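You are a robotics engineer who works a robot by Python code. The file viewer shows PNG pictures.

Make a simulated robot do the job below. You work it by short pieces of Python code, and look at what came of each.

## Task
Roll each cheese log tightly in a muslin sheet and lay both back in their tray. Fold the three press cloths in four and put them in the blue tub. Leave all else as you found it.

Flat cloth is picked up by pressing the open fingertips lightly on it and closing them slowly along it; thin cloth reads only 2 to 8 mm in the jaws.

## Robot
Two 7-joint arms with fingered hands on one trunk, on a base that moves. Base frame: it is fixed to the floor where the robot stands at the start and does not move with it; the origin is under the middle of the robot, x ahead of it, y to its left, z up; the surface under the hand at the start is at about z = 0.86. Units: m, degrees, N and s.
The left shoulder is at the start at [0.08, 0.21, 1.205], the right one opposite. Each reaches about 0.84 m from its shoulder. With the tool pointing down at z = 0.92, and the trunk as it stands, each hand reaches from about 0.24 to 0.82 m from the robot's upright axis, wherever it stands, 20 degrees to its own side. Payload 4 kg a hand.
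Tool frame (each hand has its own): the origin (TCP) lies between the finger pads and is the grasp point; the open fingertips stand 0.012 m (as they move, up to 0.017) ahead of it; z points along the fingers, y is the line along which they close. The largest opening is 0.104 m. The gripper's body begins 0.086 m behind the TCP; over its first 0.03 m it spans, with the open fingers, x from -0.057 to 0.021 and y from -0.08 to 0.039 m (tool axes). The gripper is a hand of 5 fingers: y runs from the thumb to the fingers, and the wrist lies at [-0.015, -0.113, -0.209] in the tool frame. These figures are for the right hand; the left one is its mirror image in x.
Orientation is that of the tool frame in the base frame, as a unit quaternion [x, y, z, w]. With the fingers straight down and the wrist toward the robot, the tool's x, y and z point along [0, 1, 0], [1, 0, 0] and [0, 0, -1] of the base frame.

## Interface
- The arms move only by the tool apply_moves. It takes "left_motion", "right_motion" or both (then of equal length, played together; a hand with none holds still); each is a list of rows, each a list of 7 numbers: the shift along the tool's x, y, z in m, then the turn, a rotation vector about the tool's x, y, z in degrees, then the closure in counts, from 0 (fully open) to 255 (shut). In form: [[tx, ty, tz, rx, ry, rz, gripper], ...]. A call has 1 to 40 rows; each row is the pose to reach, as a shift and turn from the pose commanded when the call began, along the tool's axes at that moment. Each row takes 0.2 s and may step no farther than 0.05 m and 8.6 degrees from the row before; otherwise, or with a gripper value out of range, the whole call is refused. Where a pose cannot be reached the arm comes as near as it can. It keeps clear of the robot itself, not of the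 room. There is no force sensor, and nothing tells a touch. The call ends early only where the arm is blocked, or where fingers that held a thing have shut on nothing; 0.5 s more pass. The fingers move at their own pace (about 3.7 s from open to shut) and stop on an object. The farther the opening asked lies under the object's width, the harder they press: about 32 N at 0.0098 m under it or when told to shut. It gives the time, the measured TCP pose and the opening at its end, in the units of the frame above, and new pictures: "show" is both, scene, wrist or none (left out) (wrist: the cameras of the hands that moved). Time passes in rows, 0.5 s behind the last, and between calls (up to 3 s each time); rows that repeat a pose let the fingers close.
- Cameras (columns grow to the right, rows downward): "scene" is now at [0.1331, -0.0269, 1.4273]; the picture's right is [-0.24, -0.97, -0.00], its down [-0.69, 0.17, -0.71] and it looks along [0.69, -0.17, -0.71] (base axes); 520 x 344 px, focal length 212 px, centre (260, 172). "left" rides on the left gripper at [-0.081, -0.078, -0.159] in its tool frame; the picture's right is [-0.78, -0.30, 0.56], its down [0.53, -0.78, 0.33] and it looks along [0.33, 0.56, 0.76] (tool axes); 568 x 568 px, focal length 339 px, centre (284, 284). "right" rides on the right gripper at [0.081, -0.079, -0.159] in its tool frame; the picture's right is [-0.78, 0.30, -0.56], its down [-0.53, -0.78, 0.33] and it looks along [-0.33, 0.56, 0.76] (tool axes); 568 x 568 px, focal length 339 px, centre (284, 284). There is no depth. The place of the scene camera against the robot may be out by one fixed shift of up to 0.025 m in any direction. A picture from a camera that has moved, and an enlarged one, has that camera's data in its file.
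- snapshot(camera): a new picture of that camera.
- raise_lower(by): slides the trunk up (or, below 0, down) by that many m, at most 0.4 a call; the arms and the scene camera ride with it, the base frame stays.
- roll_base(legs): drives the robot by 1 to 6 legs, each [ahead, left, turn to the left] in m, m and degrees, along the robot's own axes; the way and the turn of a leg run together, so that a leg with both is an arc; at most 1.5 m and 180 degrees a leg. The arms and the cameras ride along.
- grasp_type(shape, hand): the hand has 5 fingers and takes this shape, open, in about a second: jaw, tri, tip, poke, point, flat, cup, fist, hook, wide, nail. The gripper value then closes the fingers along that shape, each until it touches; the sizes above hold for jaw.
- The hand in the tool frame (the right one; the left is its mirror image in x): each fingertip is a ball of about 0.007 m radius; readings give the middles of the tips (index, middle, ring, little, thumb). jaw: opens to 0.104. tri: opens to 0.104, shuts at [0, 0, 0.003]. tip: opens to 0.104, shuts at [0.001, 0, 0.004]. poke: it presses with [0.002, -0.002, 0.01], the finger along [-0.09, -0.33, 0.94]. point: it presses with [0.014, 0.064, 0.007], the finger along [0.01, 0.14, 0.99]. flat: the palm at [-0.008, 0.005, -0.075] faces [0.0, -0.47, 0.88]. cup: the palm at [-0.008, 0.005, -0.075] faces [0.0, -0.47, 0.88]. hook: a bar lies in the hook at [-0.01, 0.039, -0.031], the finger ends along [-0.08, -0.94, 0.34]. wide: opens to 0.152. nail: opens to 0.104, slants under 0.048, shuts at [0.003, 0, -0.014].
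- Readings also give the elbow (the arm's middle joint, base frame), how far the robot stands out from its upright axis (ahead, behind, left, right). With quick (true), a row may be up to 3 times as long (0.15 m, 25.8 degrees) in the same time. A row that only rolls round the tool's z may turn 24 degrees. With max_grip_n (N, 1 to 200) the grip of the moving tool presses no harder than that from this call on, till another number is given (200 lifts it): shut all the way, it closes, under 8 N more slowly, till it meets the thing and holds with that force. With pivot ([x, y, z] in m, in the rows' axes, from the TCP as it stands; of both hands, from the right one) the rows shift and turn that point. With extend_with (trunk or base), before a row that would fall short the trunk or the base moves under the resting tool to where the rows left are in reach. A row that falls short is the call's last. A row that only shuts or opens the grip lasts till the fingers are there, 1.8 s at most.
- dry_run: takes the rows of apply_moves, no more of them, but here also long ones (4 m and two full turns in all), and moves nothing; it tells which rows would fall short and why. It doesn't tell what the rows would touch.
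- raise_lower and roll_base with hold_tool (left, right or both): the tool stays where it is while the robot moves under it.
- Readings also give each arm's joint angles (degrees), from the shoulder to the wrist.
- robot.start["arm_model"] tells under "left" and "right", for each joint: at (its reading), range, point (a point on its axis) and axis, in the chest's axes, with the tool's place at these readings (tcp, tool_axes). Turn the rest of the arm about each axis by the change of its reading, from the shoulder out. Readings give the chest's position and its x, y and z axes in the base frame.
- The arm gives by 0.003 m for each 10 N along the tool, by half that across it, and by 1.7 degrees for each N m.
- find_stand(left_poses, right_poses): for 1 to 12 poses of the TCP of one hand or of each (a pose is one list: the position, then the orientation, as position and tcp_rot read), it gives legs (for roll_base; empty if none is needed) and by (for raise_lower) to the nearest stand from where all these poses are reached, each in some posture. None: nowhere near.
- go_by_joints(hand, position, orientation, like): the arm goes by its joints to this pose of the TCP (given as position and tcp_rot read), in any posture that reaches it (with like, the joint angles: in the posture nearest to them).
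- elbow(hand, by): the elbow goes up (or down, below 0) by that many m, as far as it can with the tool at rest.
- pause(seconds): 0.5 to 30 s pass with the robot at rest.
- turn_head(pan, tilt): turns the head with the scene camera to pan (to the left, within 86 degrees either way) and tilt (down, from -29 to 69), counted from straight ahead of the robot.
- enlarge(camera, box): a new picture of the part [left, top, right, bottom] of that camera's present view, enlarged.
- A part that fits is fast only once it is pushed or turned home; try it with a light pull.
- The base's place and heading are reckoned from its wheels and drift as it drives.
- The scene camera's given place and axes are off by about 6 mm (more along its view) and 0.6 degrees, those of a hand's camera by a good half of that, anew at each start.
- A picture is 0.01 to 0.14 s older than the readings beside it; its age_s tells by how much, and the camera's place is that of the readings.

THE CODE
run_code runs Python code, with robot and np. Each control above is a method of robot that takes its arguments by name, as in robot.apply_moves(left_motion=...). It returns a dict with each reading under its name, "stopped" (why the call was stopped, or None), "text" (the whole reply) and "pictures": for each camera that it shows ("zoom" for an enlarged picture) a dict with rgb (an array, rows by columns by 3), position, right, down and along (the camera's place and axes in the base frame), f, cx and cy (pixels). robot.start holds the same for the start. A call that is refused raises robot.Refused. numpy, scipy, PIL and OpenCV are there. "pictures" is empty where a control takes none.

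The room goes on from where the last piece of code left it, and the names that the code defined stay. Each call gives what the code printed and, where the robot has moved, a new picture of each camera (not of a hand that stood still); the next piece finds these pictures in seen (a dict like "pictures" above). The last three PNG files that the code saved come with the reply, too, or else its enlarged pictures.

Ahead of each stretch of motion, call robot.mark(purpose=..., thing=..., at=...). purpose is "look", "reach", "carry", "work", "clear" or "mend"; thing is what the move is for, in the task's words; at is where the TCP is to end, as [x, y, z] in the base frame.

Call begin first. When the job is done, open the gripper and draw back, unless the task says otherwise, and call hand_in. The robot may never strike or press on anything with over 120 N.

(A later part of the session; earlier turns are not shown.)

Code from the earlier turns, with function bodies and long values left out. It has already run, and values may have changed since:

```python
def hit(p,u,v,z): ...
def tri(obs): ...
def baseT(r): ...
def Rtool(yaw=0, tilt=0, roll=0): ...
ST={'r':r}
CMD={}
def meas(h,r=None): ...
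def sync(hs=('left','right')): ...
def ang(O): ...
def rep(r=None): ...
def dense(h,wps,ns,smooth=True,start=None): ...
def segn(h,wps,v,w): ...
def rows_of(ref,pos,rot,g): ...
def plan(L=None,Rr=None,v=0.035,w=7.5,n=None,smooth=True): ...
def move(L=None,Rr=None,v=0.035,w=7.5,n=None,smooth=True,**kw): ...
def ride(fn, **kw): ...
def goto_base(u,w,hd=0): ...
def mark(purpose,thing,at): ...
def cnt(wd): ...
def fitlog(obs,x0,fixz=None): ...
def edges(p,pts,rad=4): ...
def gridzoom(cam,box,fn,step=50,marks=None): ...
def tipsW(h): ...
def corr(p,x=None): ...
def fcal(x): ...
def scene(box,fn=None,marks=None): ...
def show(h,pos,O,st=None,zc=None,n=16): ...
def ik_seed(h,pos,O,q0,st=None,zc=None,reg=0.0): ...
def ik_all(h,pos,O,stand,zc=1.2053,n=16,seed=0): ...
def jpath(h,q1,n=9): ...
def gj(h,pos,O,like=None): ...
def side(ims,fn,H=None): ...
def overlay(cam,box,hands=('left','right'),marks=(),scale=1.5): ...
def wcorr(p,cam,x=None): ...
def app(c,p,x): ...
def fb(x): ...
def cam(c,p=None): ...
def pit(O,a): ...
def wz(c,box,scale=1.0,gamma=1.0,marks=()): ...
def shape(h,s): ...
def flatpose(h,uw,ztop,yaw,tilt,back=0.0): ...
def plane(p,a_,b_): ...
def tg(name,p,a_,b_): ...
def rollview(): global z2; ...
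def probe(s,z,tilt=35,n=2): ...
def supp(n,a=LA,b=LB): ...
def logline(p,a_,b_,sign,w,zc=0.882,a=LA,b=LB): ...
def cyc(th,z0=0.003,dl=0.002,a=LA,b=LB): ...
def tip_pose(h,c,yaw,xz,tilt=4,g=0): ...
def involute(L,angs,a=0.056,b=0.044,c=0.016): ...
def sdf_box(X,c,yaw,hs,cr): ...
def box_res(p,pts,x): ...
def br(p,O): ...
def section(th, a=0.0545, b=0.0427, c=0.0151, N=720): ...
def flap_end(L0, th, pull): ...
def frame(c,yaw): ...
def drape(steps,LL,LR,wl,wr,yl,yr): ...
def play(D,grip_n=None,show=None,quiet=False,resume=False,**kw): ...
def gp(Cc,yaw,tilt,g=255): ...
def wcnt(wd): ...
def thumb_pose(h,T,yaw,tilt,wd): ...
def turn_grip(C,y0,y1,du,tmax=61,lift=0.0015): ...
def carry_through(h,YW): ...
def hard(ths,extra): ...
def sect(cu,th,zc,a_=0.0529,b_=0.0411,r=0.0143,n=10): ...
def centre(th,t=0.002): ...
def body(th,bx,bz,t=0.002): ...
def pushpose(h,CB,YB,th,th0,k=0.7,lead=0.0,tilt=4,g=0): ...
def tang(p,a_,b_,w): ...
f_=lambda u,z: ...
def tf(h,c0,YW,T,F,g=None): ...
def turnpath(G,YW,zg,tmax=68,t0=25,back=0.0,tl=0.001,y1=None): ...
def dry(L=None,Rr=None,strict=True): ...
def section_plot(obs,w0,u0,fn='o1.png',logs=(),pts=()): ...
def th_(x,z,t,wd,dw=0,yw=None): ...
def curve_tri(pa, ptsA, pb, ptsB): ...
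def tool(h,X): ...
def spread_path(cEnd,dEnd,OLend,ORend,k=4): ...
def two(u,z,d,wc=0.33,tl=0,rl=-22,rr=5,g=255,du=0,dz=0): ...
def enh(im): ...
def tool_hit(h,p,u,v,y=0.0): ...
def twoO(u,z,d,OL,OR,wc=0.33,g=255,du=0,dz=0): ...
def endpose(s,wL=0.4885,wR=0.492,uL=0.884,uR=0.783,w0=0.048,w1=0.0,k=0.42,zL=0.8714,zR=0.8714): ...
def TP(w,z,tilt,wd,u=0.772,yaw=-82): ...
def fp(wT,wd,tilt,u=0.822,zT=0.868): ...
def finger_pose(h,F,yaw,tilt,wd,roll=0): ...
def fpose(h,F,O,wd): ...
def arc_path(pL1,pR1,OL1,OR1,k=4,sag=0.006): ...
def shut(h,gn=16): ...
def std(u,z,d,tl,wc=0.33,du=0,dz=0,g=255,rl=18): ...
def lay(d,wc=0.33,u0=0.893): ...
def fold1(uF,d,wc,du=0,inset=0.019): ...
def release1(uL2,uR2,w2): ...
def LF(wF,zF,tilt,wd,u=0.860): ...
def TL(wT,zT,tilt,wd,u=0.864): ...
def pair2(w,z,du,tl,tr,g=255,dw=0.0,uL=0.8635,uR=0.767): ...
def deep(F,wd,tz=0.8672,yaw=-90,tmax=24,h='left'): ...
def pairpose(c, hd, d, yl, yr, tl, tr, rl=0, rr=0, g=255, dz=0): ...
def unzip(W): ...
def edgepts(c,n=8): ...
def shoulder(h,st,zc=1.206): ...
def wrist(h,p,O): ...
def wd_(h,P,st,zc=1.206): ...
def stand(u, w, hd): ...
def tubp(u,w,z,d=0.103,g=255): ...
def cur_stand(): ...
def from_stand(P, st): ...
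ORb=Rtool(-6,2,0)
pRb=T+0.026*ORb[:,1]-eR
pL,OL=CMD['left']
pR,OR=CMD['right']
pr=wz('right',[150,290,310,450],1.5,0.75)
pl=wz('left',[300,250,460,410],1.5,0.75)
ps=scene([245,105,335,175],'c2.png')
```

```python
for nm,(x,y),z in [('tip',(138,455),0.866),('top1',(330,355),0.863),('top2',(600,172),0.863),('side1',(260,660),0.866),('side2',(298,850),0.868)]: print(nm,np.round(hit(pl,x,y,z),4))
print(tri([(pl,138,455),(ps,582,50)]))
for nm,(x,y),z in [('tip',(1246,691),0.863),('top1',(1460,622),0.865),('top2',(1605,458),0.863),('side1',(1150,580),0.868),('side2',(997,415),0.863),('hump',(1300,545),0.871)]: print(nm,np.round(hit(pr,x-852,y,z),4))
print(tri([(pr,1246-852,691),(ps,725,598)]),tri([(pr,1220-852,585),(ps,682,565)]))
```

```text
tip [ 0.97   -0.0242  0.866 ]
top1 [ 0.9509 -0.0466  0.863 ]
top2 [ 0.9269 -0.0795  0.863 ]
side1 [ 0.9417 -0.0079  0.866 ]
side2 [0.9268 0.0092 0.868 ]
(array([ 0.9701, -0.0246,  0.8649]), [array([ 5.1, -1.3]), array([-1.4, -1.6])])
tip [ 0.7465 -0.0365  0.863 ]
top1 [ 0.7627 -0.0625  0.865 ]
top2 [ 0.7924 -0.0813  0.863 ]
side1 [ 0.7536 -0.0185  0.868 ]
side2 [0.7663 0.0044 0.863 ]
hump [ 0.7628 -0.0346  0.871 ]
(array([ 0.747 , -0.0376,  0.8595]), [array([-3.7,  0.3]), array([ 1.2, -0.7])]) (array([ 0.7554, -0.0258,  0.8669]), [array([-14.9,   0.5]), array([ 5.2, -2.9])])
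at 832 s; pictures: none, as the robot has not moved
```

```python
mark('mend','brown press cloth: far corner with a wider pinch',[0.935,-0.008,0.871])
OLb=Rtool(-38,0.0,2); y=OLb[:,1]; x=OLb[:,0]; w0=0.046
B2n=np.array([0.9705,-0.0245,0.8712])
def Lp(wd): return (B2n-0.015*x-(w0/2+0.007)*y-0.35*(w0-wd)*y-[0.001,0.001,0],OLb,wcnt(wd+0.001))
P=Lp(w0); print(P[0])
Lw=[(P[0]+[0,0,0.03],OLb,P[2]),P]
Rw=[(np.array([0.765,-0.04,0.95]),Rtool(0,4,6),wcnt(0.02)),(np.array([0.735,-0.06,0.985]),Rtool(0,4,18),wcnt(0.03))]
dry(Lw,Rw)
move(Lw,Rw,n=[7,4],grip_n=8,quiet=True)
print([np.round(t,4) for t in tipsW('left')],meas('left')[0]-CMD['left'][0])
move([Lp(0.034),Lp(0.022)],n=[4,4],quiet=True)
print([np.round(t,4) for t in tipsW('left')],meas('left')[0]-CMD['left'][0])
pl=wz('left',[220,240,420,440],1.5,0.8); side([pl['rgb']],'c3.png')
```

```text
[ 0.9366 -0.0188  0.8707]
every row is in reach
[array([ 0.957 , -0.0418,  0.8691]), array([ 0.9671, -0.0299,  0.8694]), array([ 0.9788, -0.0168,  0.8729]), array([ 0.9895, -0.0073,  0.8866]), array([ 0.913, -0.   ,  0.87 ])] [ 0.0005 -0.0005  0.0021]
[array([ 0.9379, -0.0268,  0.8679]), array([ 0.9515, -0.0169,  0.8691]), array([ 0.9597, -0.0008,  0.8705]), array([0.9698, 0.0085, 0.885 ]), array([ 0.9211, -0.008 ,  0.8699])] [ 0.0006 -0.0002  0.0008]
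at 838 s; pictures: scene, right, left, c3.png
```

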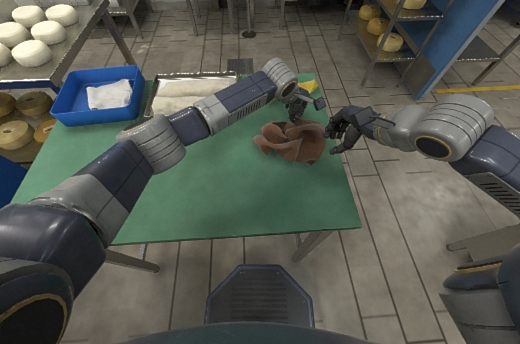

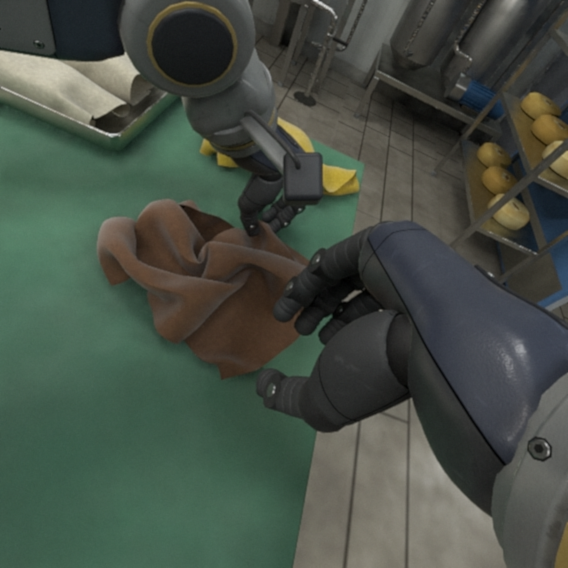

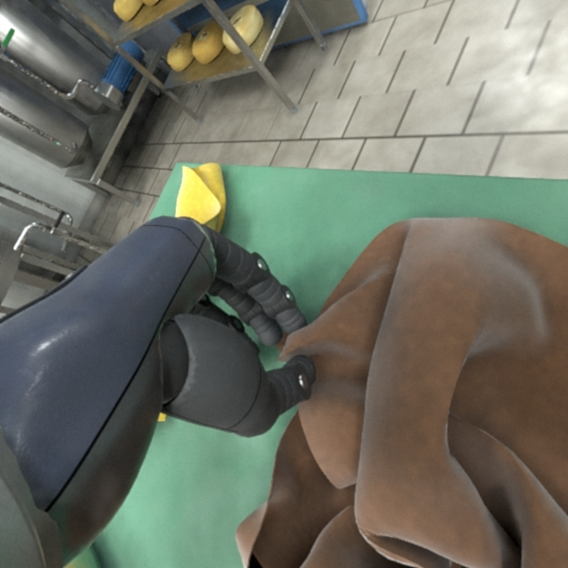

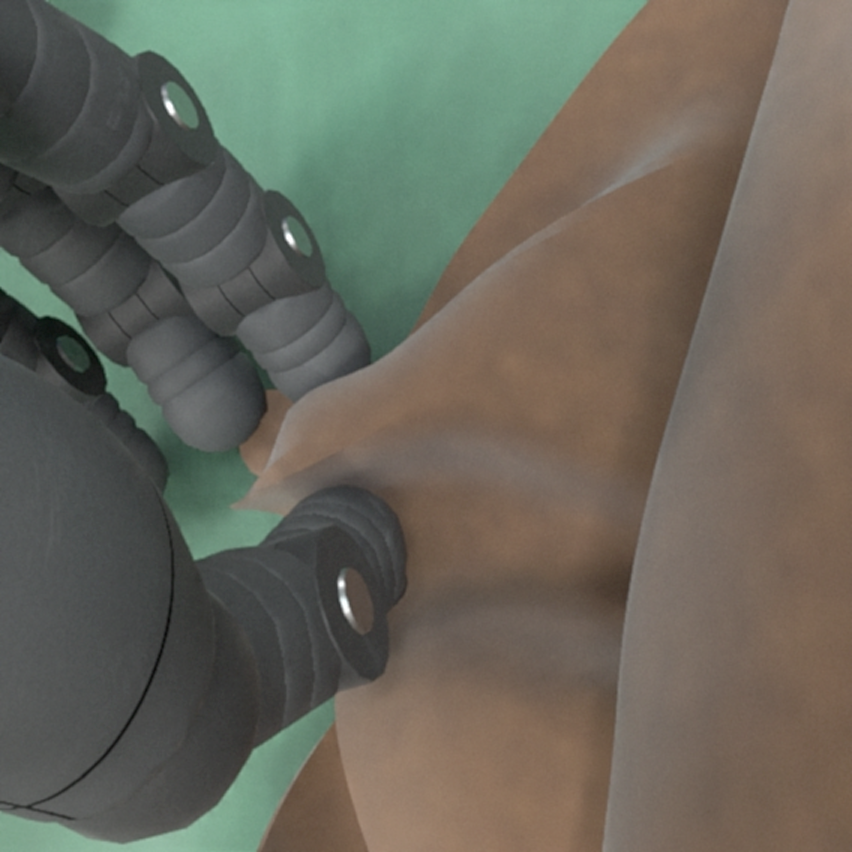

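```python
P=Lp(0.008)
move([(P[0],P[1],255)],n=[4],quiet=True); shut('left',16)
pL,OL=CMD['left']
mark('work','brown press cloth: hang it by one corner',[0.80,0.20,1.29])
move([(pL+[0,0,0.02],OL,255),(pL+[-0.01,0.01,0.07],OL,255)],n=[3,3])
pl=wz('left',[220,240,420,440],1.5,0.8); side([pl['rgb']],'c4.png')
```

```text
width 0.0058 [[-0.0069, 0.0092, 0.004], [0.011, 0.0092, 0.003], [0.0277, 0.0052, 0.0003], [0.0434, 0.0068, -0.0119], [-0.0001, -0.0042, 0.0011]]
t=842.6 stopped: None base [ 0.3186  0.1393 -3.4   ] chest z 1.204
  left [0.9162 0.0001 0.9403] ytr [-38.    0.1   1.9] err mm [ 0.1  0.7 -0.4] w 0.0060 elbow [0.69 0.34 1.09] q [ -2  70 -66  60  45 -65  22]
  right [ 0.734  -0.0599  0.9848] ytr [-0.   4.2 17.7] err mm [-1.   0.1 -0.2] w 0.0291 elbow [ 0.41 -0.36  1.11] q [ 77  71 -90 128  54 -62  56]
at 843 s; pictures: scene, left, c4.png
```

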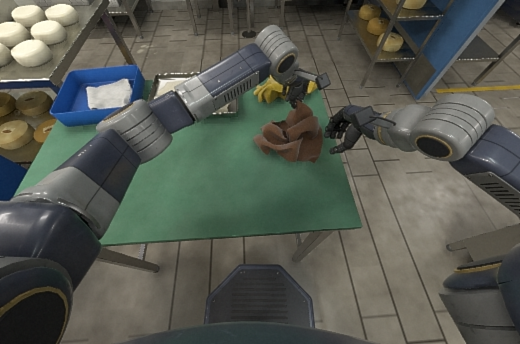

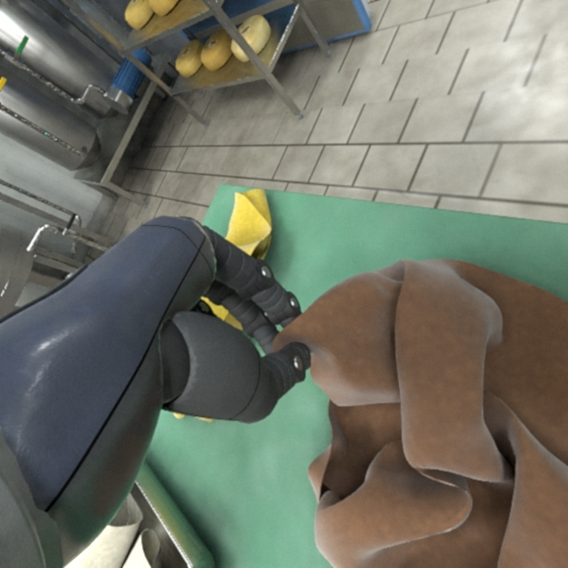

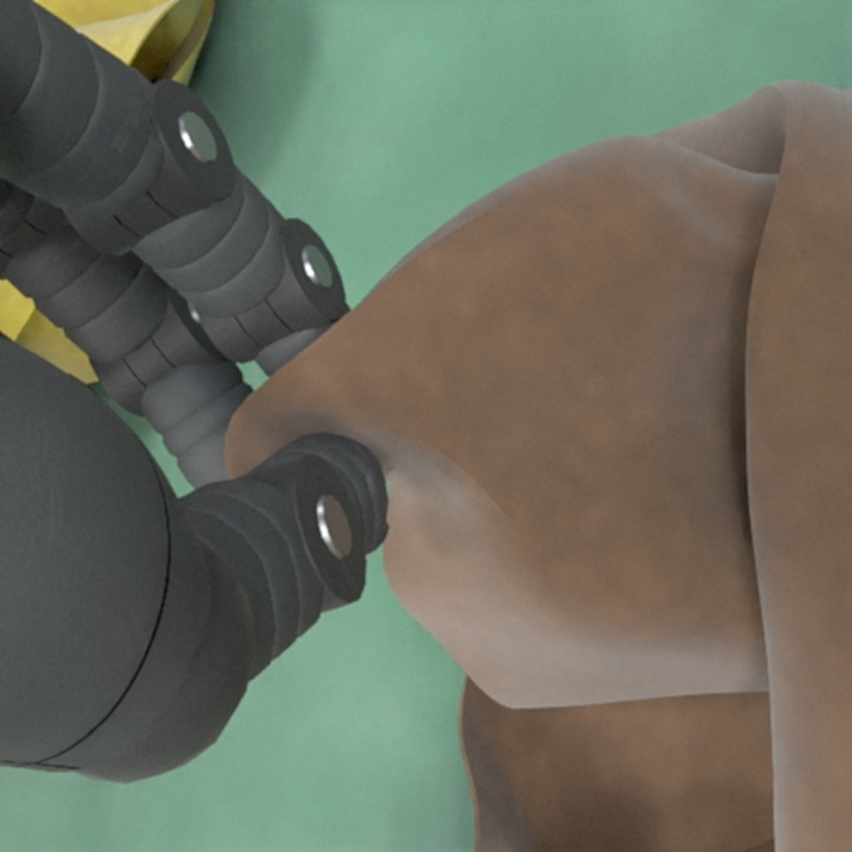

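```python
g=wcnt(0.03)
Lw=[(np.array([0.88,0.04,1.05]),Rtool(-33,5,1),255),(np.array([0.835,0.12,1.19]),Rtool(-25,10,0),255),(np.array([0.808,0.205,1.285]),Rtool(-16,15,0),255)]
Rw=[(np.array([0.735,-0.075,1.0]),Rtool(0,3,32),g),(np.array([0.76,-0.055,1.03]),Rtool(0,2,54),g),(np.array([0.795,0.04,1.045]),Rtool(0,0,74),g)]
dry(Lw,Rw)
move(Lw,Rw,n=[5,6,6])
```

```text
every row is in reach
t=846.6 stopped: None base [ 0.3186  0.1393 -3.4   ] chest z 1.205
  left [0.8082 0.2063 1.2848] ytr [-16.3  14.7  -0. ] err mm [ 0.2  1.3 -0.2] w 0.0054 elbow [0.66 0.5  1.27] q [  32  105  -43   99   69 -103   46]
  right [0.7947 0.0402 1.0448] ytr [ 0.2  0.2 73.9] err mm [-0.3  0.2 -0.2] w 0.0291 elbow [ 0.42 -0.29  1.  ] q [ 72  48 -85 106  97 -39  33]
at 847 s; pictures: scene, right, left
```

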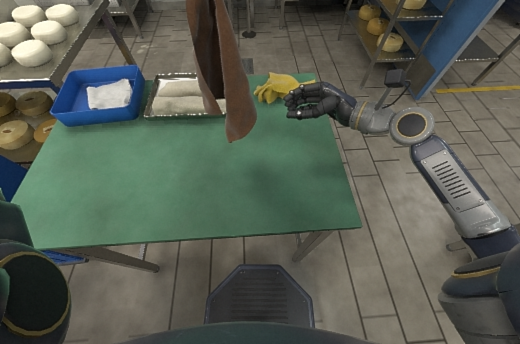

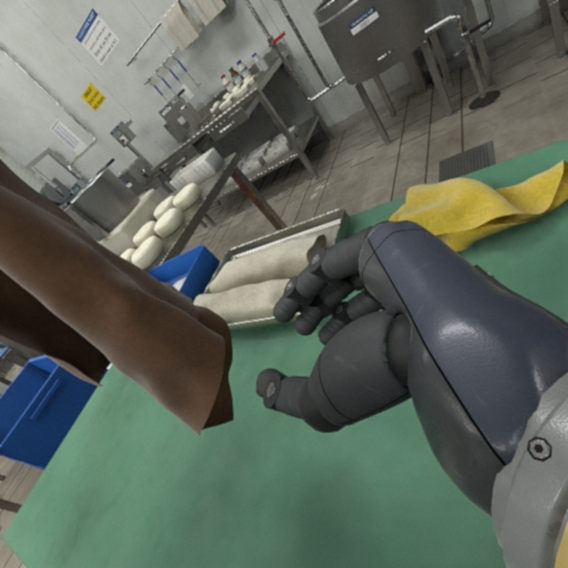

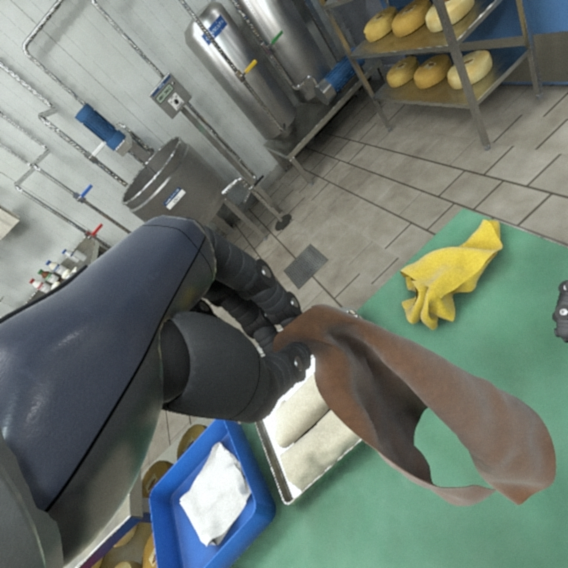

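```python
ps=scene([150,0,310,160]); pr=wz('right',[0,150,300,450],1.5,0.6); pl=wz('left',[268,260,568,560],1.5,0.8)
side([pr['rgb'],pl['rgb']],'c5.png'); im=(255*(ps['rgb']/255.)**0.7).astype(np.uint8); side([im],'c6.png')
```

```text
at 850 s; pictures: c5.png, c6.png
```

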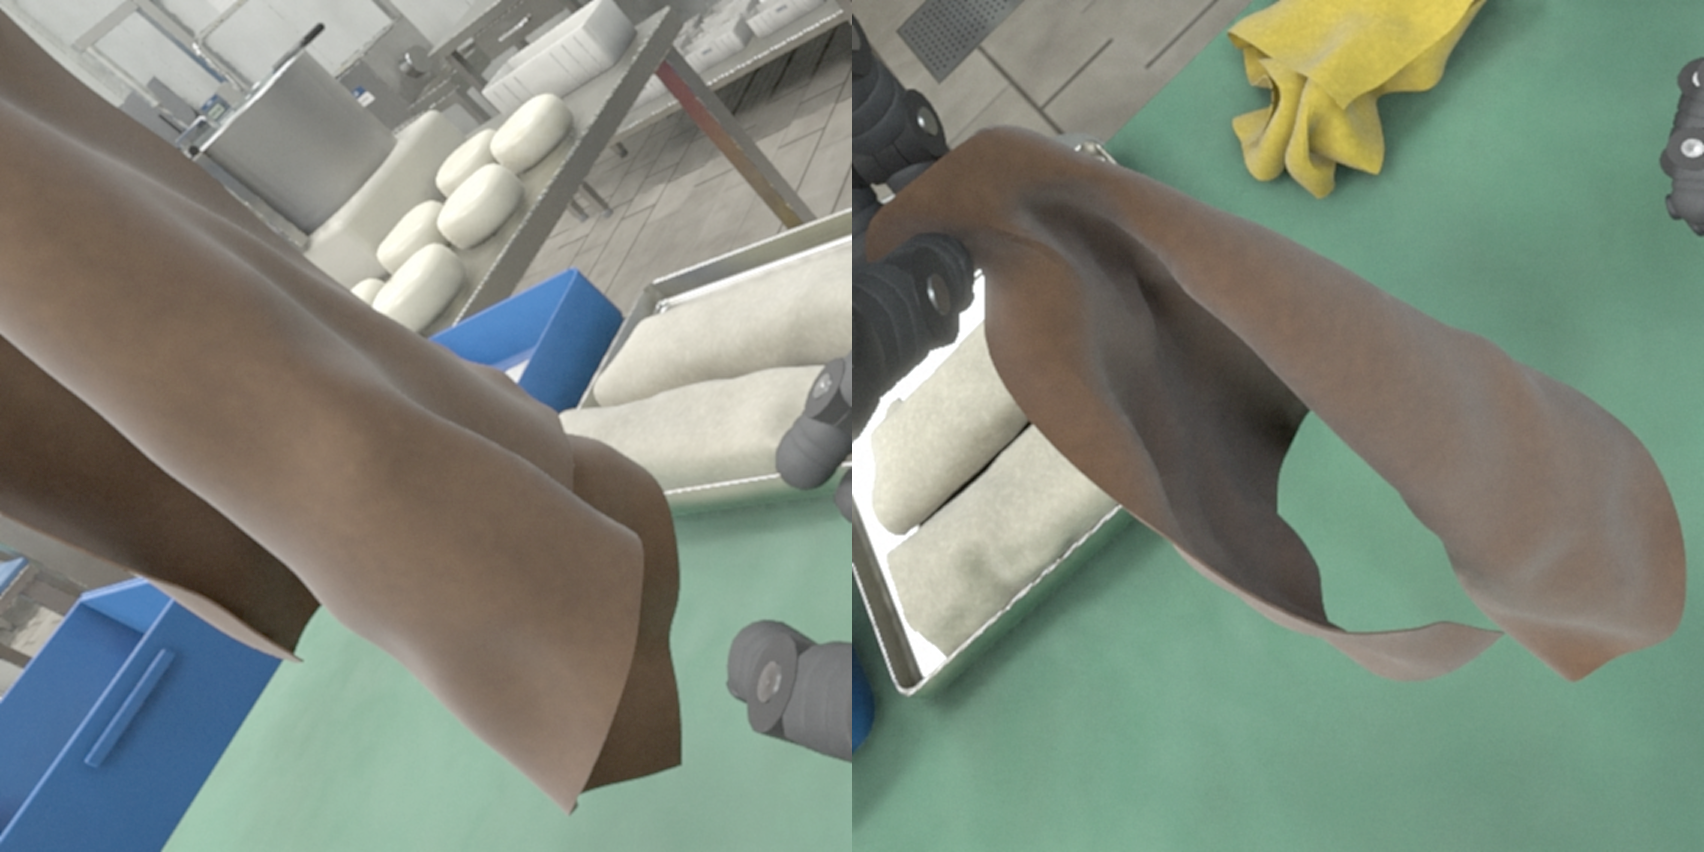

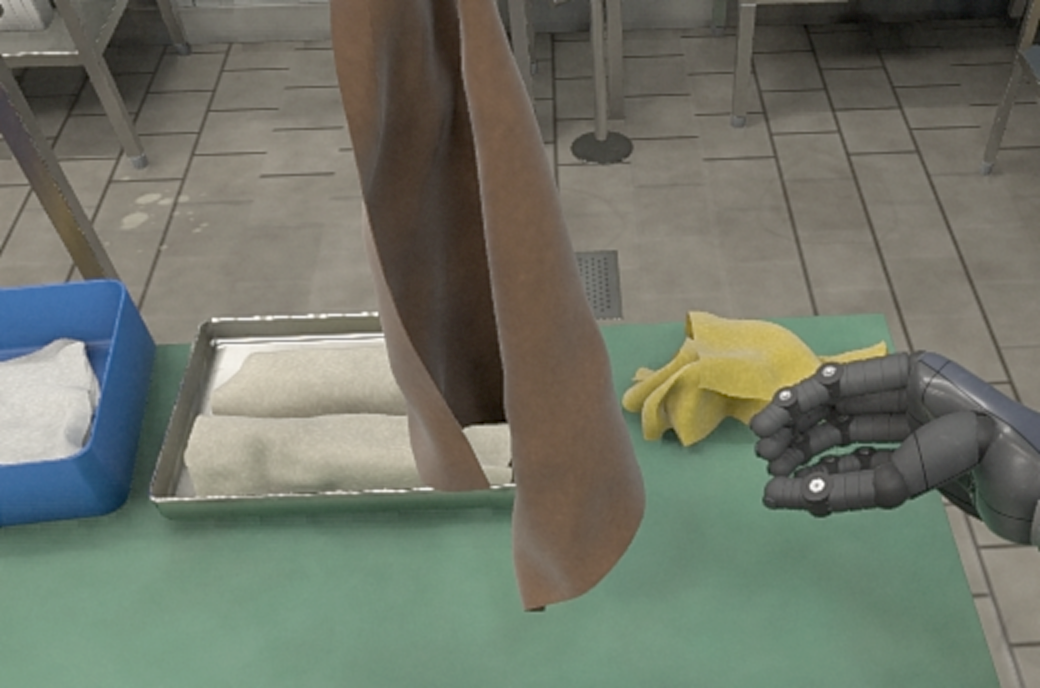

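```python
print('B1',tri([(ps,524,610),(pr,572,812),(pl,725,681)]))
print('B4',tri([(ps,487,489),(pr,302,660),(pl,652,632)]))
print('top edge'); curve_tri(ps,[(513,540),(512,460),(500,350),(485,230)],pr,[(572,812),(470,720),(380,645),(320,605),(200,495),(100,410),(0,335)])
print('lower edge'); curve_tri(ps,[(560,603),(600,582),(630,545),(645,500)],pr,[(572,812),(600,745),(625,670),(641,590),(643,545)])
```

```text
B1 (array([0.757 , 0.1831, 0.9705]), [array([3.9, 5.6]), array([-5.5, -5.5]), array([-6.2, -3.3])])
B4 (array([0.7583, 0.1878, 1.0669]), [array([8.8, 2.9]), array([-5.7,  1.6]), array([-15.1,   2.3])])
top edge
(513, 540) [0.7672 0.1852 1.0228] err 0.3 [449. 703.]
(512, 460) [0.7717 0.1792 1.0742] err 0.2 [316. 602.]
(500, 350) [0.7818 0.1777 1.1283] err 0.8 [149. 452.]
(485, 230) [0.7899 0.1781 1.171 ] err 43.7 [  0. 335.]
lower edge
(560, 603) [0.7557 0.1636 0.9822] err 0.2 [576. 803.]
(600, 582) [0.7553 0.1401 0.9995] err 0.1 [581. 790.]
(630, 545) [0.7689 0.1227 1.0132] err 0.2 [607. 723.]
(645, 500) [0.7905 0.1133 1.0246] err 0.0 [634. 624.]
at 850 s; pictures: none, as the robot has not moved
```

```python
ps=scene([205,95,275,155]); pr=wz('right',[120,320,260,460],1.2,0.6); pl=wz('left',[448,410,568,530],1.2,0.8)
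im=(255*(ps['rgb']/255.)**0.7).astype(np.uint8)
side([pr['rgb'],pl['rgb']],'c7.png'); side([im],'c8.png'); print(pr['rgb'].shape)
```

```text
(682, 682, 3)
at 851 s; pictures: c7.png, c8.png
```

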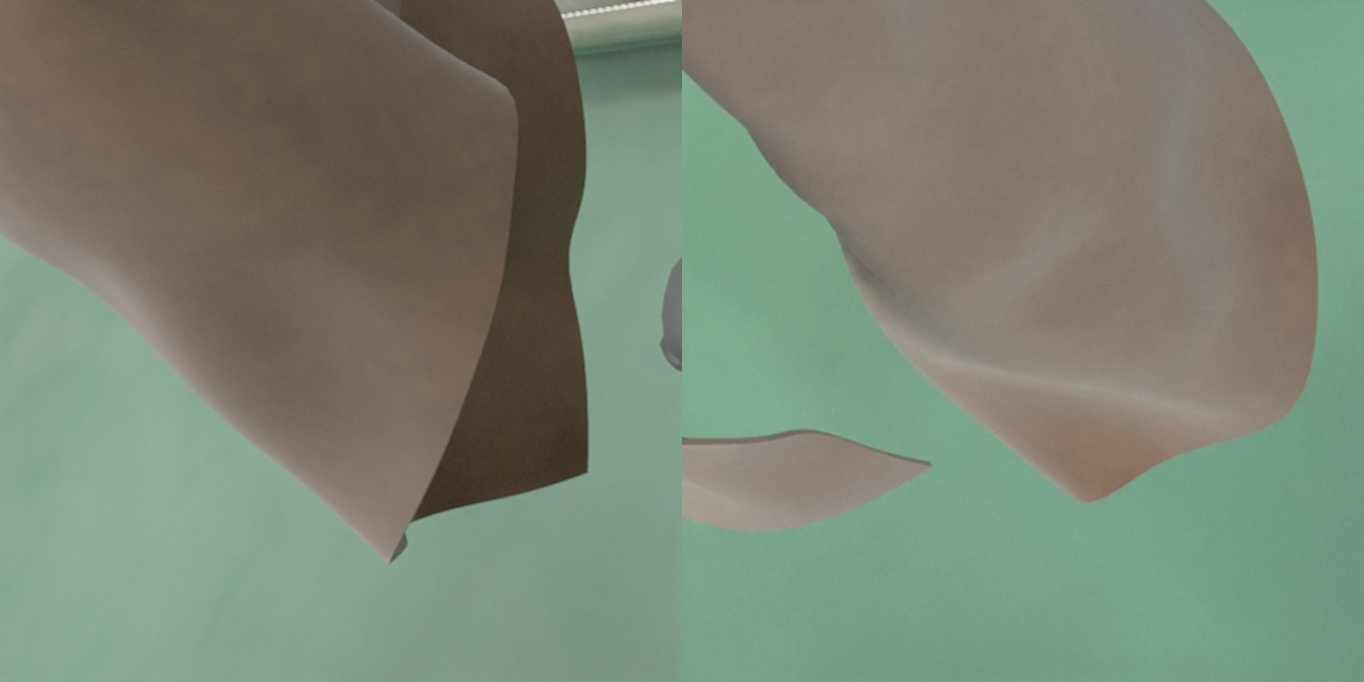

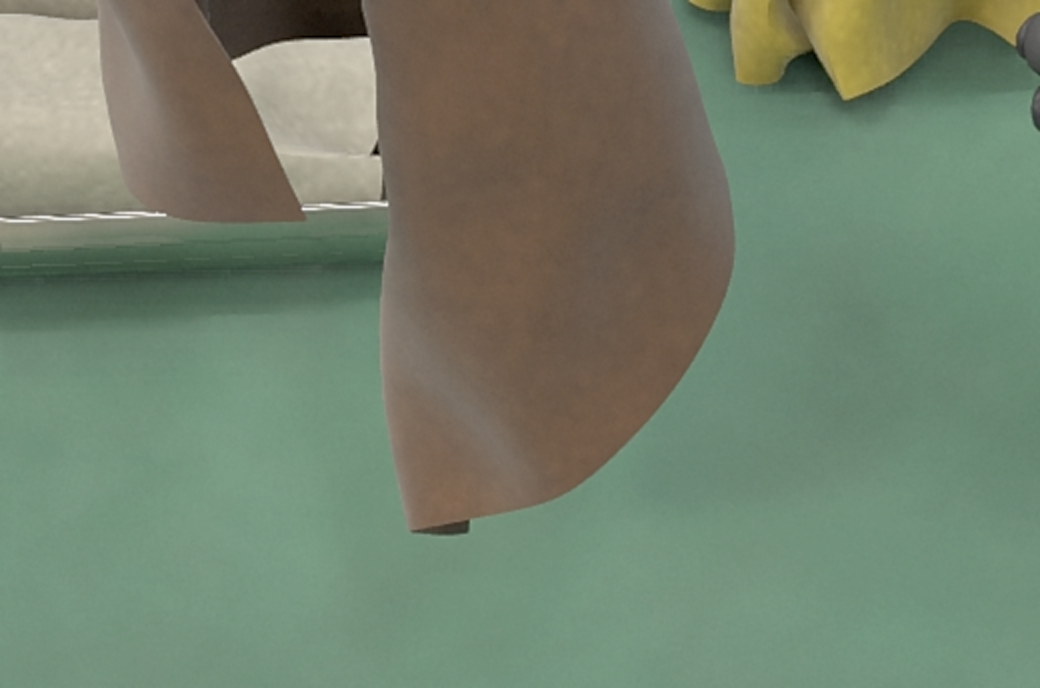

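```python
print('tip',tri([(ps,411,530),(pr,389,562)]),tri([(ps,411,530),(pr,389,562),(pl,1092-682,501)]))
print('dark',tri([(ps,468,531),(pr,407,543)]),tri([(ps,468,531),(pr,587,472)]))
print('B4',tri([(ps,306,219),(pl,932-682,465)]))
print('lower edge'); curve_tri(ps,[(500,513),(570,490),(660,405),(733,260)],pr,[(389,562),(420,505),(470,385),(500,290),(516,170),(516,105)])
print('left edge'); curve_tri(ps,[(395,450),(381,340),(386,200)],pr,[(389,562),(300,485),(200,385),(90,285),(0,235)])
```

```text
tip (array([0.7587, 0.185 , 0.971 ]), [array([ 6.3, 14.9]), array([ -6.2, -18.8])]) (array([0.758 , 0.1841, 0.9717]), [array([10.2, 15.3]), array([ -7.8, -15.8]), array([-6.6, -0.8])])
dark (array([0.7588, 0.1736, 0.9745]), [array([0.3, 0.9]), array([-0.4, -1.2])]) (array([0.7868, 0.177 , 0.9382]), [array([1.3, 3.4]), array([-1.5, -4.2])])
B4 (array([0.7528, 0.1923, 1.0736]), [array([ 2.9, -0.2]), array([-2.5,  2.9])])
lower edge
(500, 513) [0.7582 0.1662 0.9812] err 0.2 [404. 535.]
(570, 490) [0.7542 0.1507 0.9928] err 0.3 [400. 542.]
(660, 405) [0.7641 0.131  1.0066] err 0.4 [440. 457.]
(733, 260) [0.7887 0.1146 1.0221] err 0.3 [504. 262.]
left edge
(395, 450) [0.7625 0.1865 0.9981] err 0.2 [277. 462.]
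(381, 340) [0.7684 0.1861 1.0248] err 0.5 [177. 364.]
(386, 200) [0.7712 0.1807 1.0595] err 0.2 [ 31. 252.]
at 851 s; pictures: none, as the robot has not moved
```

```python
g=wcnt(0.028)
Lw=[(np.array([0.812,0.19,1.29]),Rtool(10,18,0),255),(np.array([0.818,0.165,1.297]),Rtool(38,22,0),255),(np.array([0.825,0.14,1.305]),Rtool(68,25,0),255)]
Rw=[(np.array([0.755,0.02,1.035]),Rtool(-22,0,78),g),(np.array([0.735,0.025,1.02]),Rtool(-48,0,83),g),(np.array([0.745,0.05,1.005]),Rtool(-72,0,88),g)]
dry(Lw,Rw,strict=False)
show('left',Lw[-1][0],Lw[-1][1],cur_stand(),n=8); show('right',Rw[-1][0],Rw[-1][1],cur_stand(),n=8); show('right',np.array([0.84,0.09,1.005]),Rtool(-78,0,88),cur_stand(),n=8)
```

```text
left hand would fall short: row 1, 2, 3 (row 1: the arm would meet the robot's body; short by 0.003 m and 4.0 degrees; the last pose is in reach with the trunk moved by 0.05 m; with extend_with the robot looks for a place from which the rows are in reach)
left [0.825 0.14  1.305] 2
    [ -58.  102.   38.   37. -124. -115.   58.] [0.54 0.08 1.25]
    [ -58.  102.   38.   37. -124. -115.   58.] [0.54 0.08 1.25]
right [0.745 0.05  1.005] 8
    [  8. -21. -50. 114. -97. -54. 166.] [ 0.27 -0.07  0.93]
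    [ 46. -53. -56. 114.  27.  21.  22.] [0.21 0.1  1.03]
    [ 49. -57. -55. 114.  13.  20.  33.] [0.22 0.12 1.05]
    [ 57. -66. -51. 114. -26.  21.  67.] [0.23 0.16 1.09]
right [0.84  0.09  1.005] 8
    [  1.  20. -64.  93. -69. -87. 167.] [ 0.48 -0.1   0.92]
    [ 73. -31. -98.  93.  68.  45. -12.] [0.33 0.07 0.95]
    [ 73. -49. -81.  93.  37.  31.   6.] [0.31 0.14 1.01]
    [ 79. -66. -67.  93. -13.  27.  42.] [0.33 0.2  1.09]
at 851 s; pictures: scene
```

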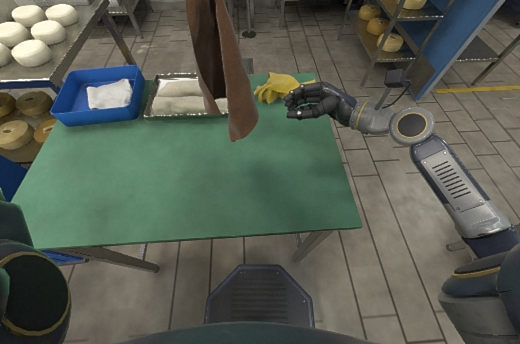

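```python
pr=wz('right',[0,290,140,430],1.5,0.6); ps=scene([185,55,255,125]); im=(255*(ps['rgb']/255.)**0.7).astype(np.uint8)
side([pr['rgb']],'c9.png'); side([im],'d1.png')
```

```text
at 851 s; pictures: c9.png, d1.png
```

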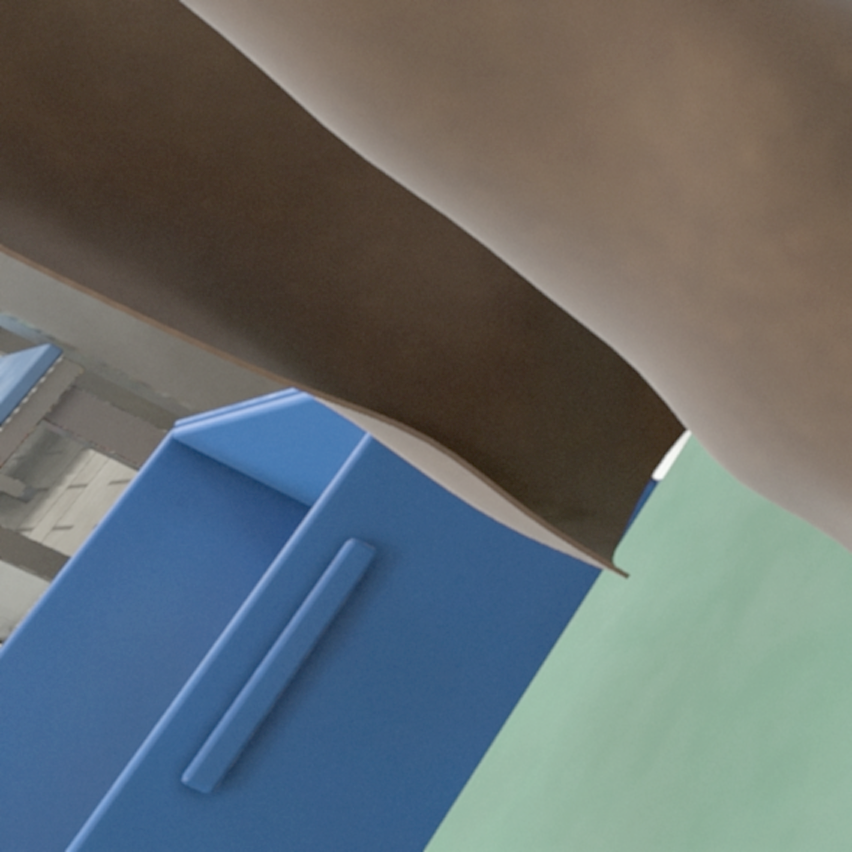

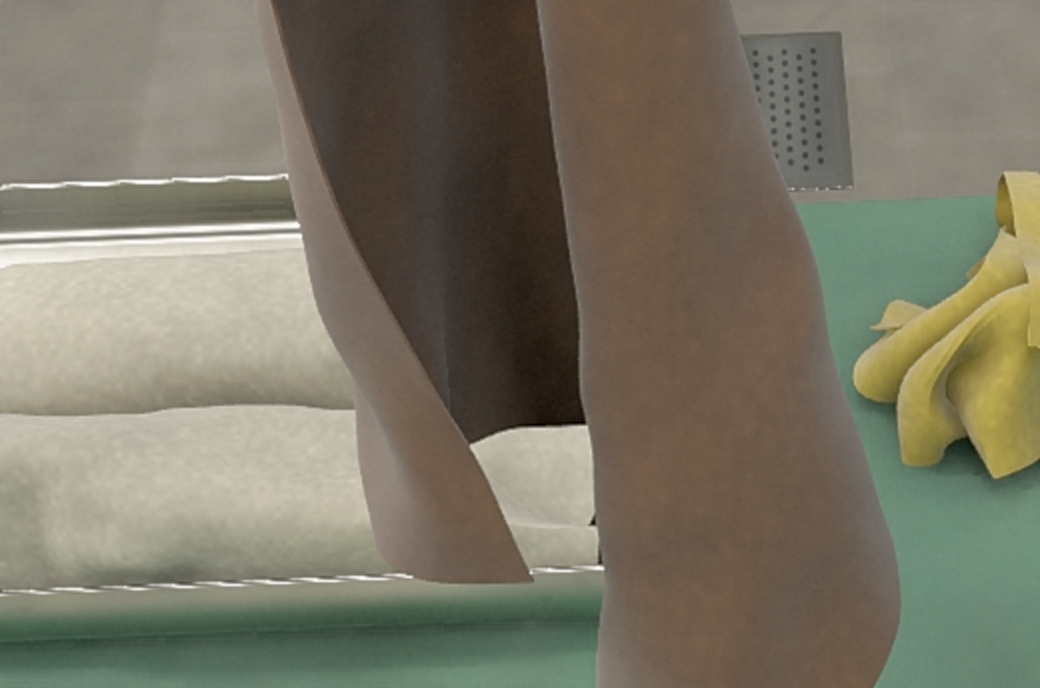

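```python
pl=wz('left',[448,410,568,530],1.2,0.8)
print(tri([(ps,533,580),(pr,628,575)]),tri([(pl,250,465),(pr,628,575)]),tri([(ps,533,580),(pr,628,575),(pl,250,465)]))
curve_tri(ps,[(505,515),(470,445),(415,350),(340,215)],pr,[(628,575),(550,520),(430,440),(370,410),(300,385),(150,320),(0,245)])
curve_tri(ps,[(480,583),(420,580),(385,562)],pr,[(628,575),(560,550),(500,522),(430,478),(370,435)])
```

```text
(array([0.759 , 0.194 , 1.0658]), [array([1.6, 6.7]), array([ -3.2, -10.8])]) (array([0.7562, 0.1924, 1.065 ]), [array([ -8.9, -11.5]), array([-5.7, 12.6])]) (array([0.7569, 0.1929, 1.0665]), [array([ 5.9, 11.2]), array([-14.8,   2.3]), array([-17.8, -15.4])])
(505, 515) [0.7608 0.1972 1.0844] err 0.2 [491. 480.]
(470, 445) [0.7617 0.2013 1.102 ] err 0.1 [349. 403.]
(415, 350) [0.7605 0.2072 1.1261] err 0.3 [128. 309.]
(340, 215) [0.7653 0.2165 1.1442] err 91.0 [  0. 245.]
(480, 583) [0.759  0.2053 1.0674] err 0.2 [578. 557.]
(420, 580) [0.7607 0.2181 1.0674] err 0.0 [547. 544.]
(385, 562) [0.7614 0.2245 1.0722] err 0.1 [500. 522.]
at 851 s; pictures: 1066_zoom.png
```

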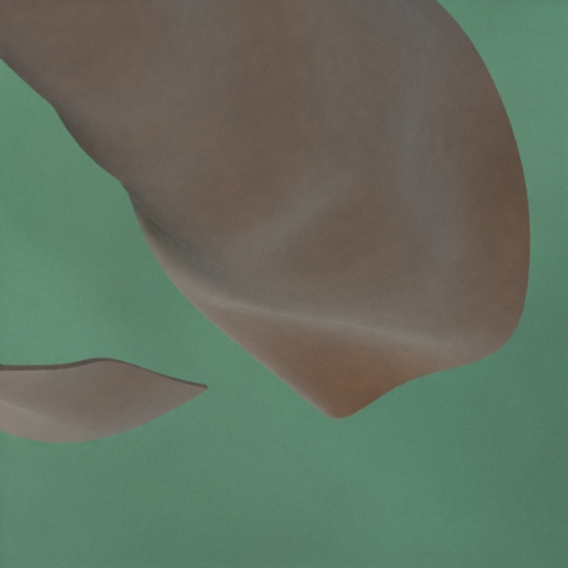

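```python
mark('reach','brown press cloth: side corner',[0.760,0.207,1.08])
O=Rtool(-18,0,78); g=wcnt(0.026)
Rw=[(np.array([0.745,0.10,1.075]),Rtool(-12,0,77),g),(np.array([0.749,0.172,1.083]),O,g)]
dry(None,Rw)
move(Rr=Rw,n=[4,4])
pr=wz('right',[160,230,380,450],1.5,0.6); pl=wz('left',[408,390,568,550],1.5,0.8)
side([pr['rgb'],pl['rgb']],'d2.png')
```

```text
every row is in reach
t=853.1 stopped: None base [ 0.3186  0.1393 -3.4   ] chest z 1.205
  left [0.8085 0.2074 1.2846] ytr [-16.4  14.7  -0. ] err mm [ 0.5  2.4 -0.4] w 0.0054 elbow [0.66 0.5  1.27] q [  32  105  -43   99   69 -102   46]
  right [0.7486 0.1733 1.0824] ytr [-17.3   0.6  77.9] err mm [-0.4  1.3 -0.6] w 0.0265 elbow [ 0.4  -0.14  0.91] q [ 50  12 -83 128   9 -48  88]
at 853 s; pictures: scene, right, d2.png
```

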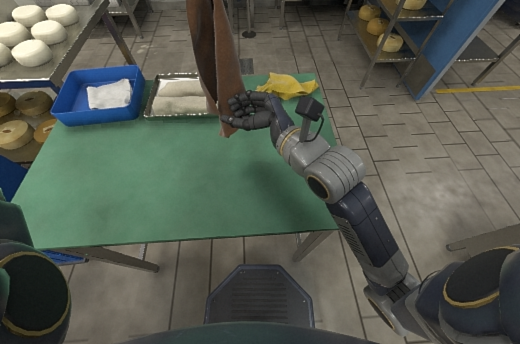

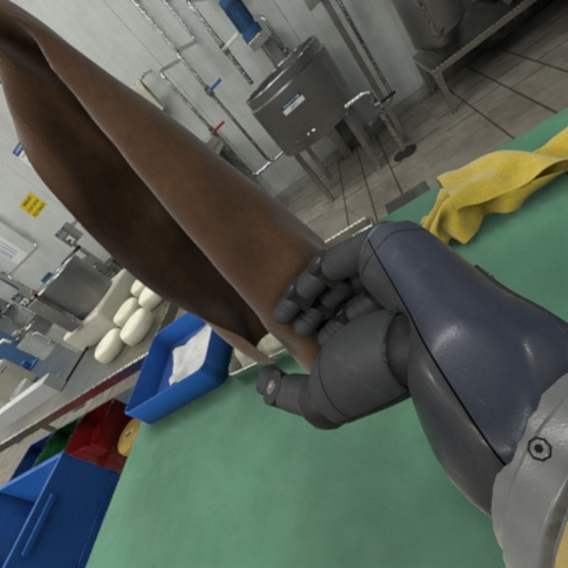

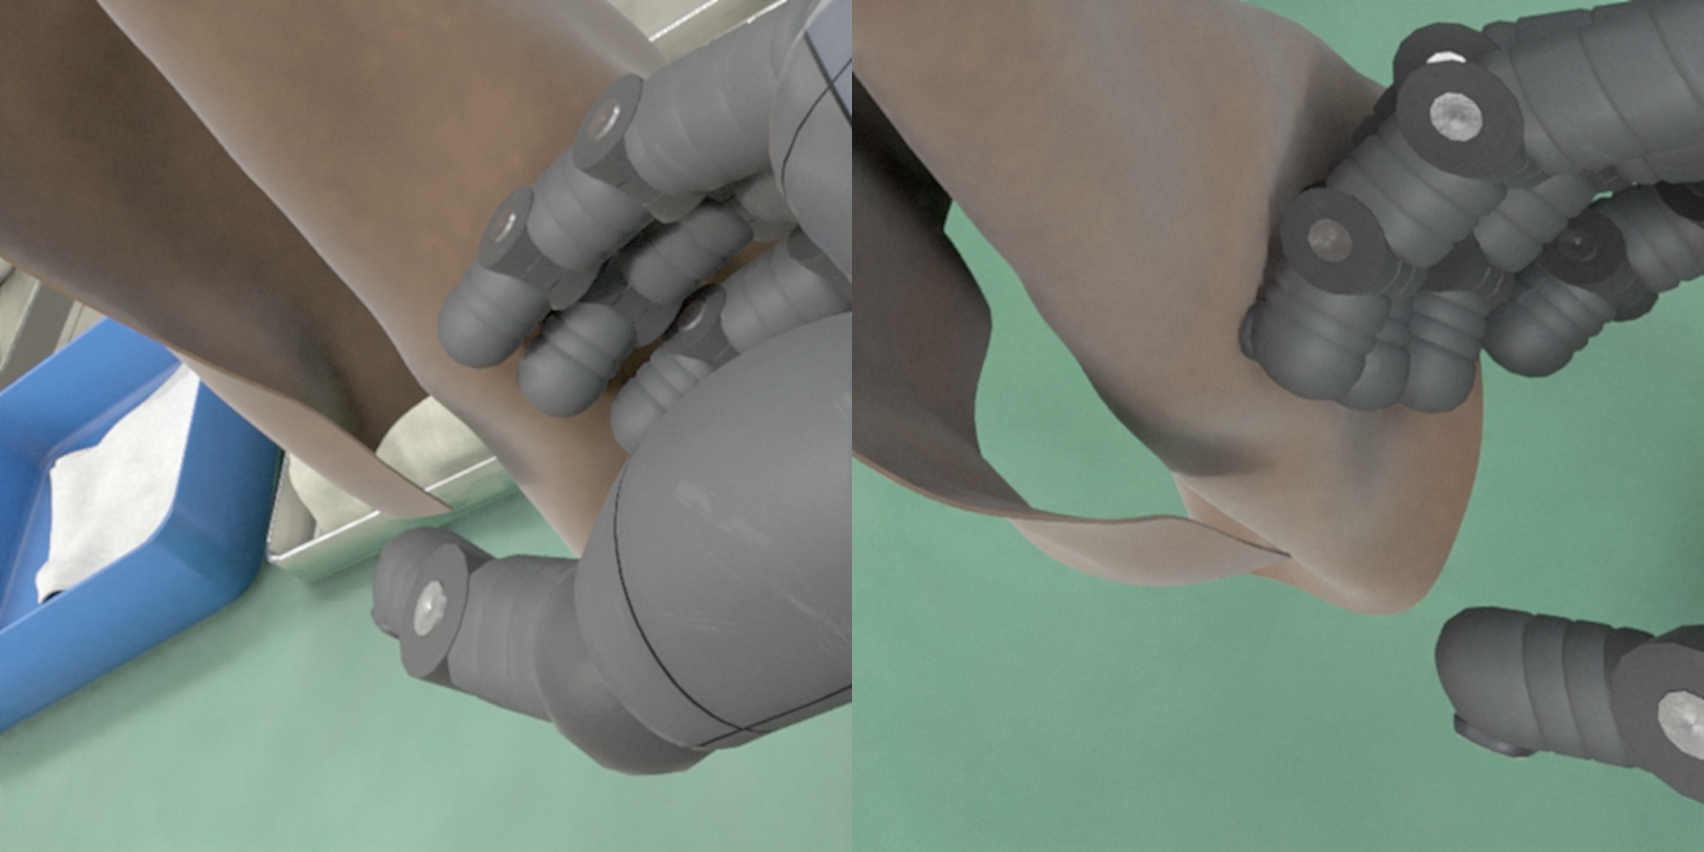

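```python
X,e=tri([(pr,455,510),(pl,1291-852,555)]); print(X,e,tool('right',X))
E=curve_tri(pr,[(380,455),(320,412)],pl,np.array([(1291,555),(1230,530),(1175,516),(1100,521),(1020,512),(930,490)])-[852,0]); print([np.round(tool('right',x),4) for x in E])
E=curve_tri(pr,[(400,517),(350,490)],pl,np.array([(1291,555),(1230,576),(1160,586),(1100,575),(1050,550)])-[852,0]); print([np.round(tool('right',x),4) for x in E])
```

```text
[0.7552 0.1949 1.0646] [array([-3.4,  6. ]), array([-0.9, -8.5])] [-0.0127 -0.0004  0.0257]
(380, 455) [0.7647 0.2039 1.0745] err 7.4 [324. 516.]
(320, 412) [0.7613 0.2017 1.091 ] err 16.7 [323. 516.]
[array([-0.0007,  0.0059,  0.0349]), array([0.0148, 0.0034, 0.0284])]
(400, 517) [0.7555 0.2025 1.0689] err 0.3 [390. 572.]
(350, 490) [0.7528 0.2014 1.0817] err 0.3 [388. 573.]
[array([-0.0069, -0.0025,  0.032 ]), array([ 0.0051, -0.0046,  0.0275])]
at 853 s; pictures: none, as the robot has not moved
```

```python
p,O=CMD['right']
move(Rr=[(p+O@[-0.001,0.002,0.037],O,g)],n=[4],quiet=True)
pr=wz('right',[200,260,360,420],1.5,0.6); pl=wz('left',[388,370,548,530],1.5,0.8)
side([pr['rgb'],pl['rgb']],'d3.png')
```

```text
at 856 s; pictures: scene, right, d3.png
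```

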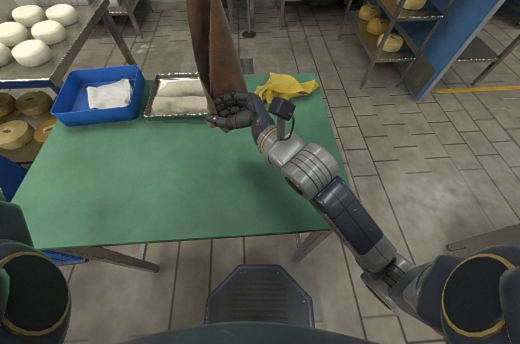

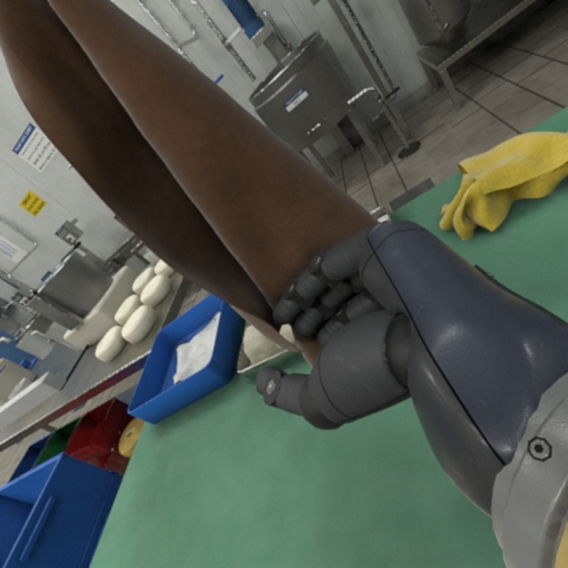

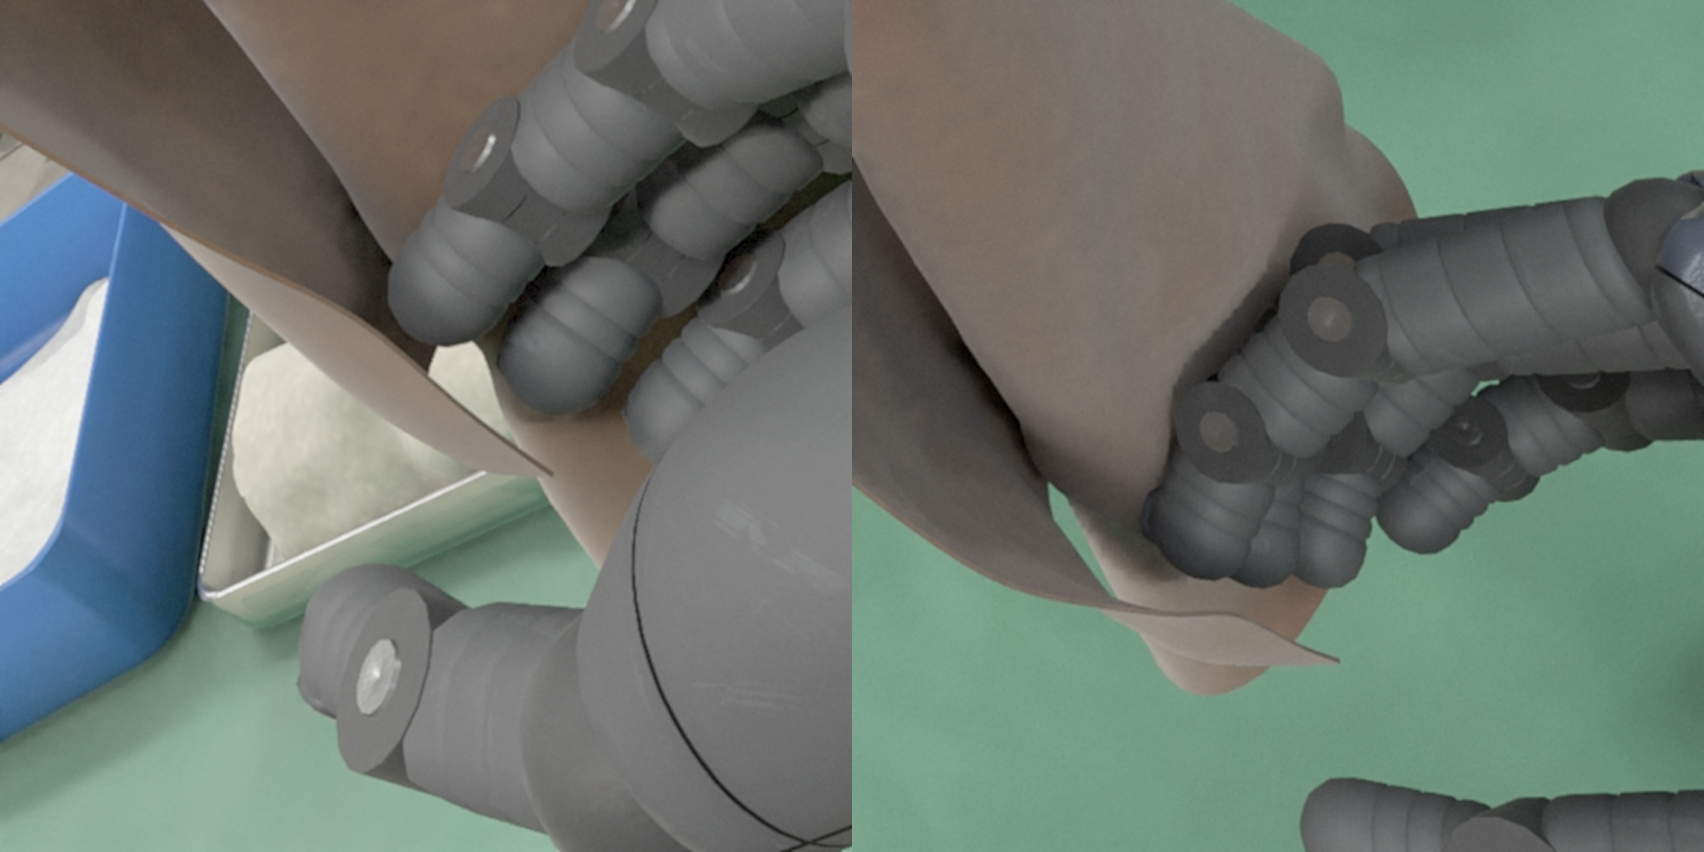

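```python
X,e=tri([(pr,552,473),(pl,1340-852,661)]); tX=tool('right',X); print(tX,e)
p,O=CMD['right']
d=np.array([np.clip(tX[0]+0.012,-0.006,0.006),np.clip(tX[1],-0.005,0.005),np.clip(tX[2]+0.012,0,0.012)]); print(d)
move(Rr=[(p+O@d,O,wcnt(0.016))],n=[3],quiet=True)
shut('right',16)
pr=wz('right',[200,260,360,420],1.5,0.6); pl=wz('left',[388,370,548,530],1.5,0.8)
side([pr['rgb'],pl['rgb']],'d4.png')
```

```text
[-0.0107  0.0008 -0.0029] [array([-10.7,  16.1]), array([ -0.1, -15.2])]
[0.0013 0.0008 0.0091]
width 0.0 [[0.0044, 0.0023, 0.0039], [-0.0113, 0.0002, 0.0051], [-0.0285, -0.0007, 0.0008], [-0.0432, 0.0026, -0.0122], [-0.0012, -0.0081, 0.004]]
at 860 s; pictures: scene, right, d4.png
```

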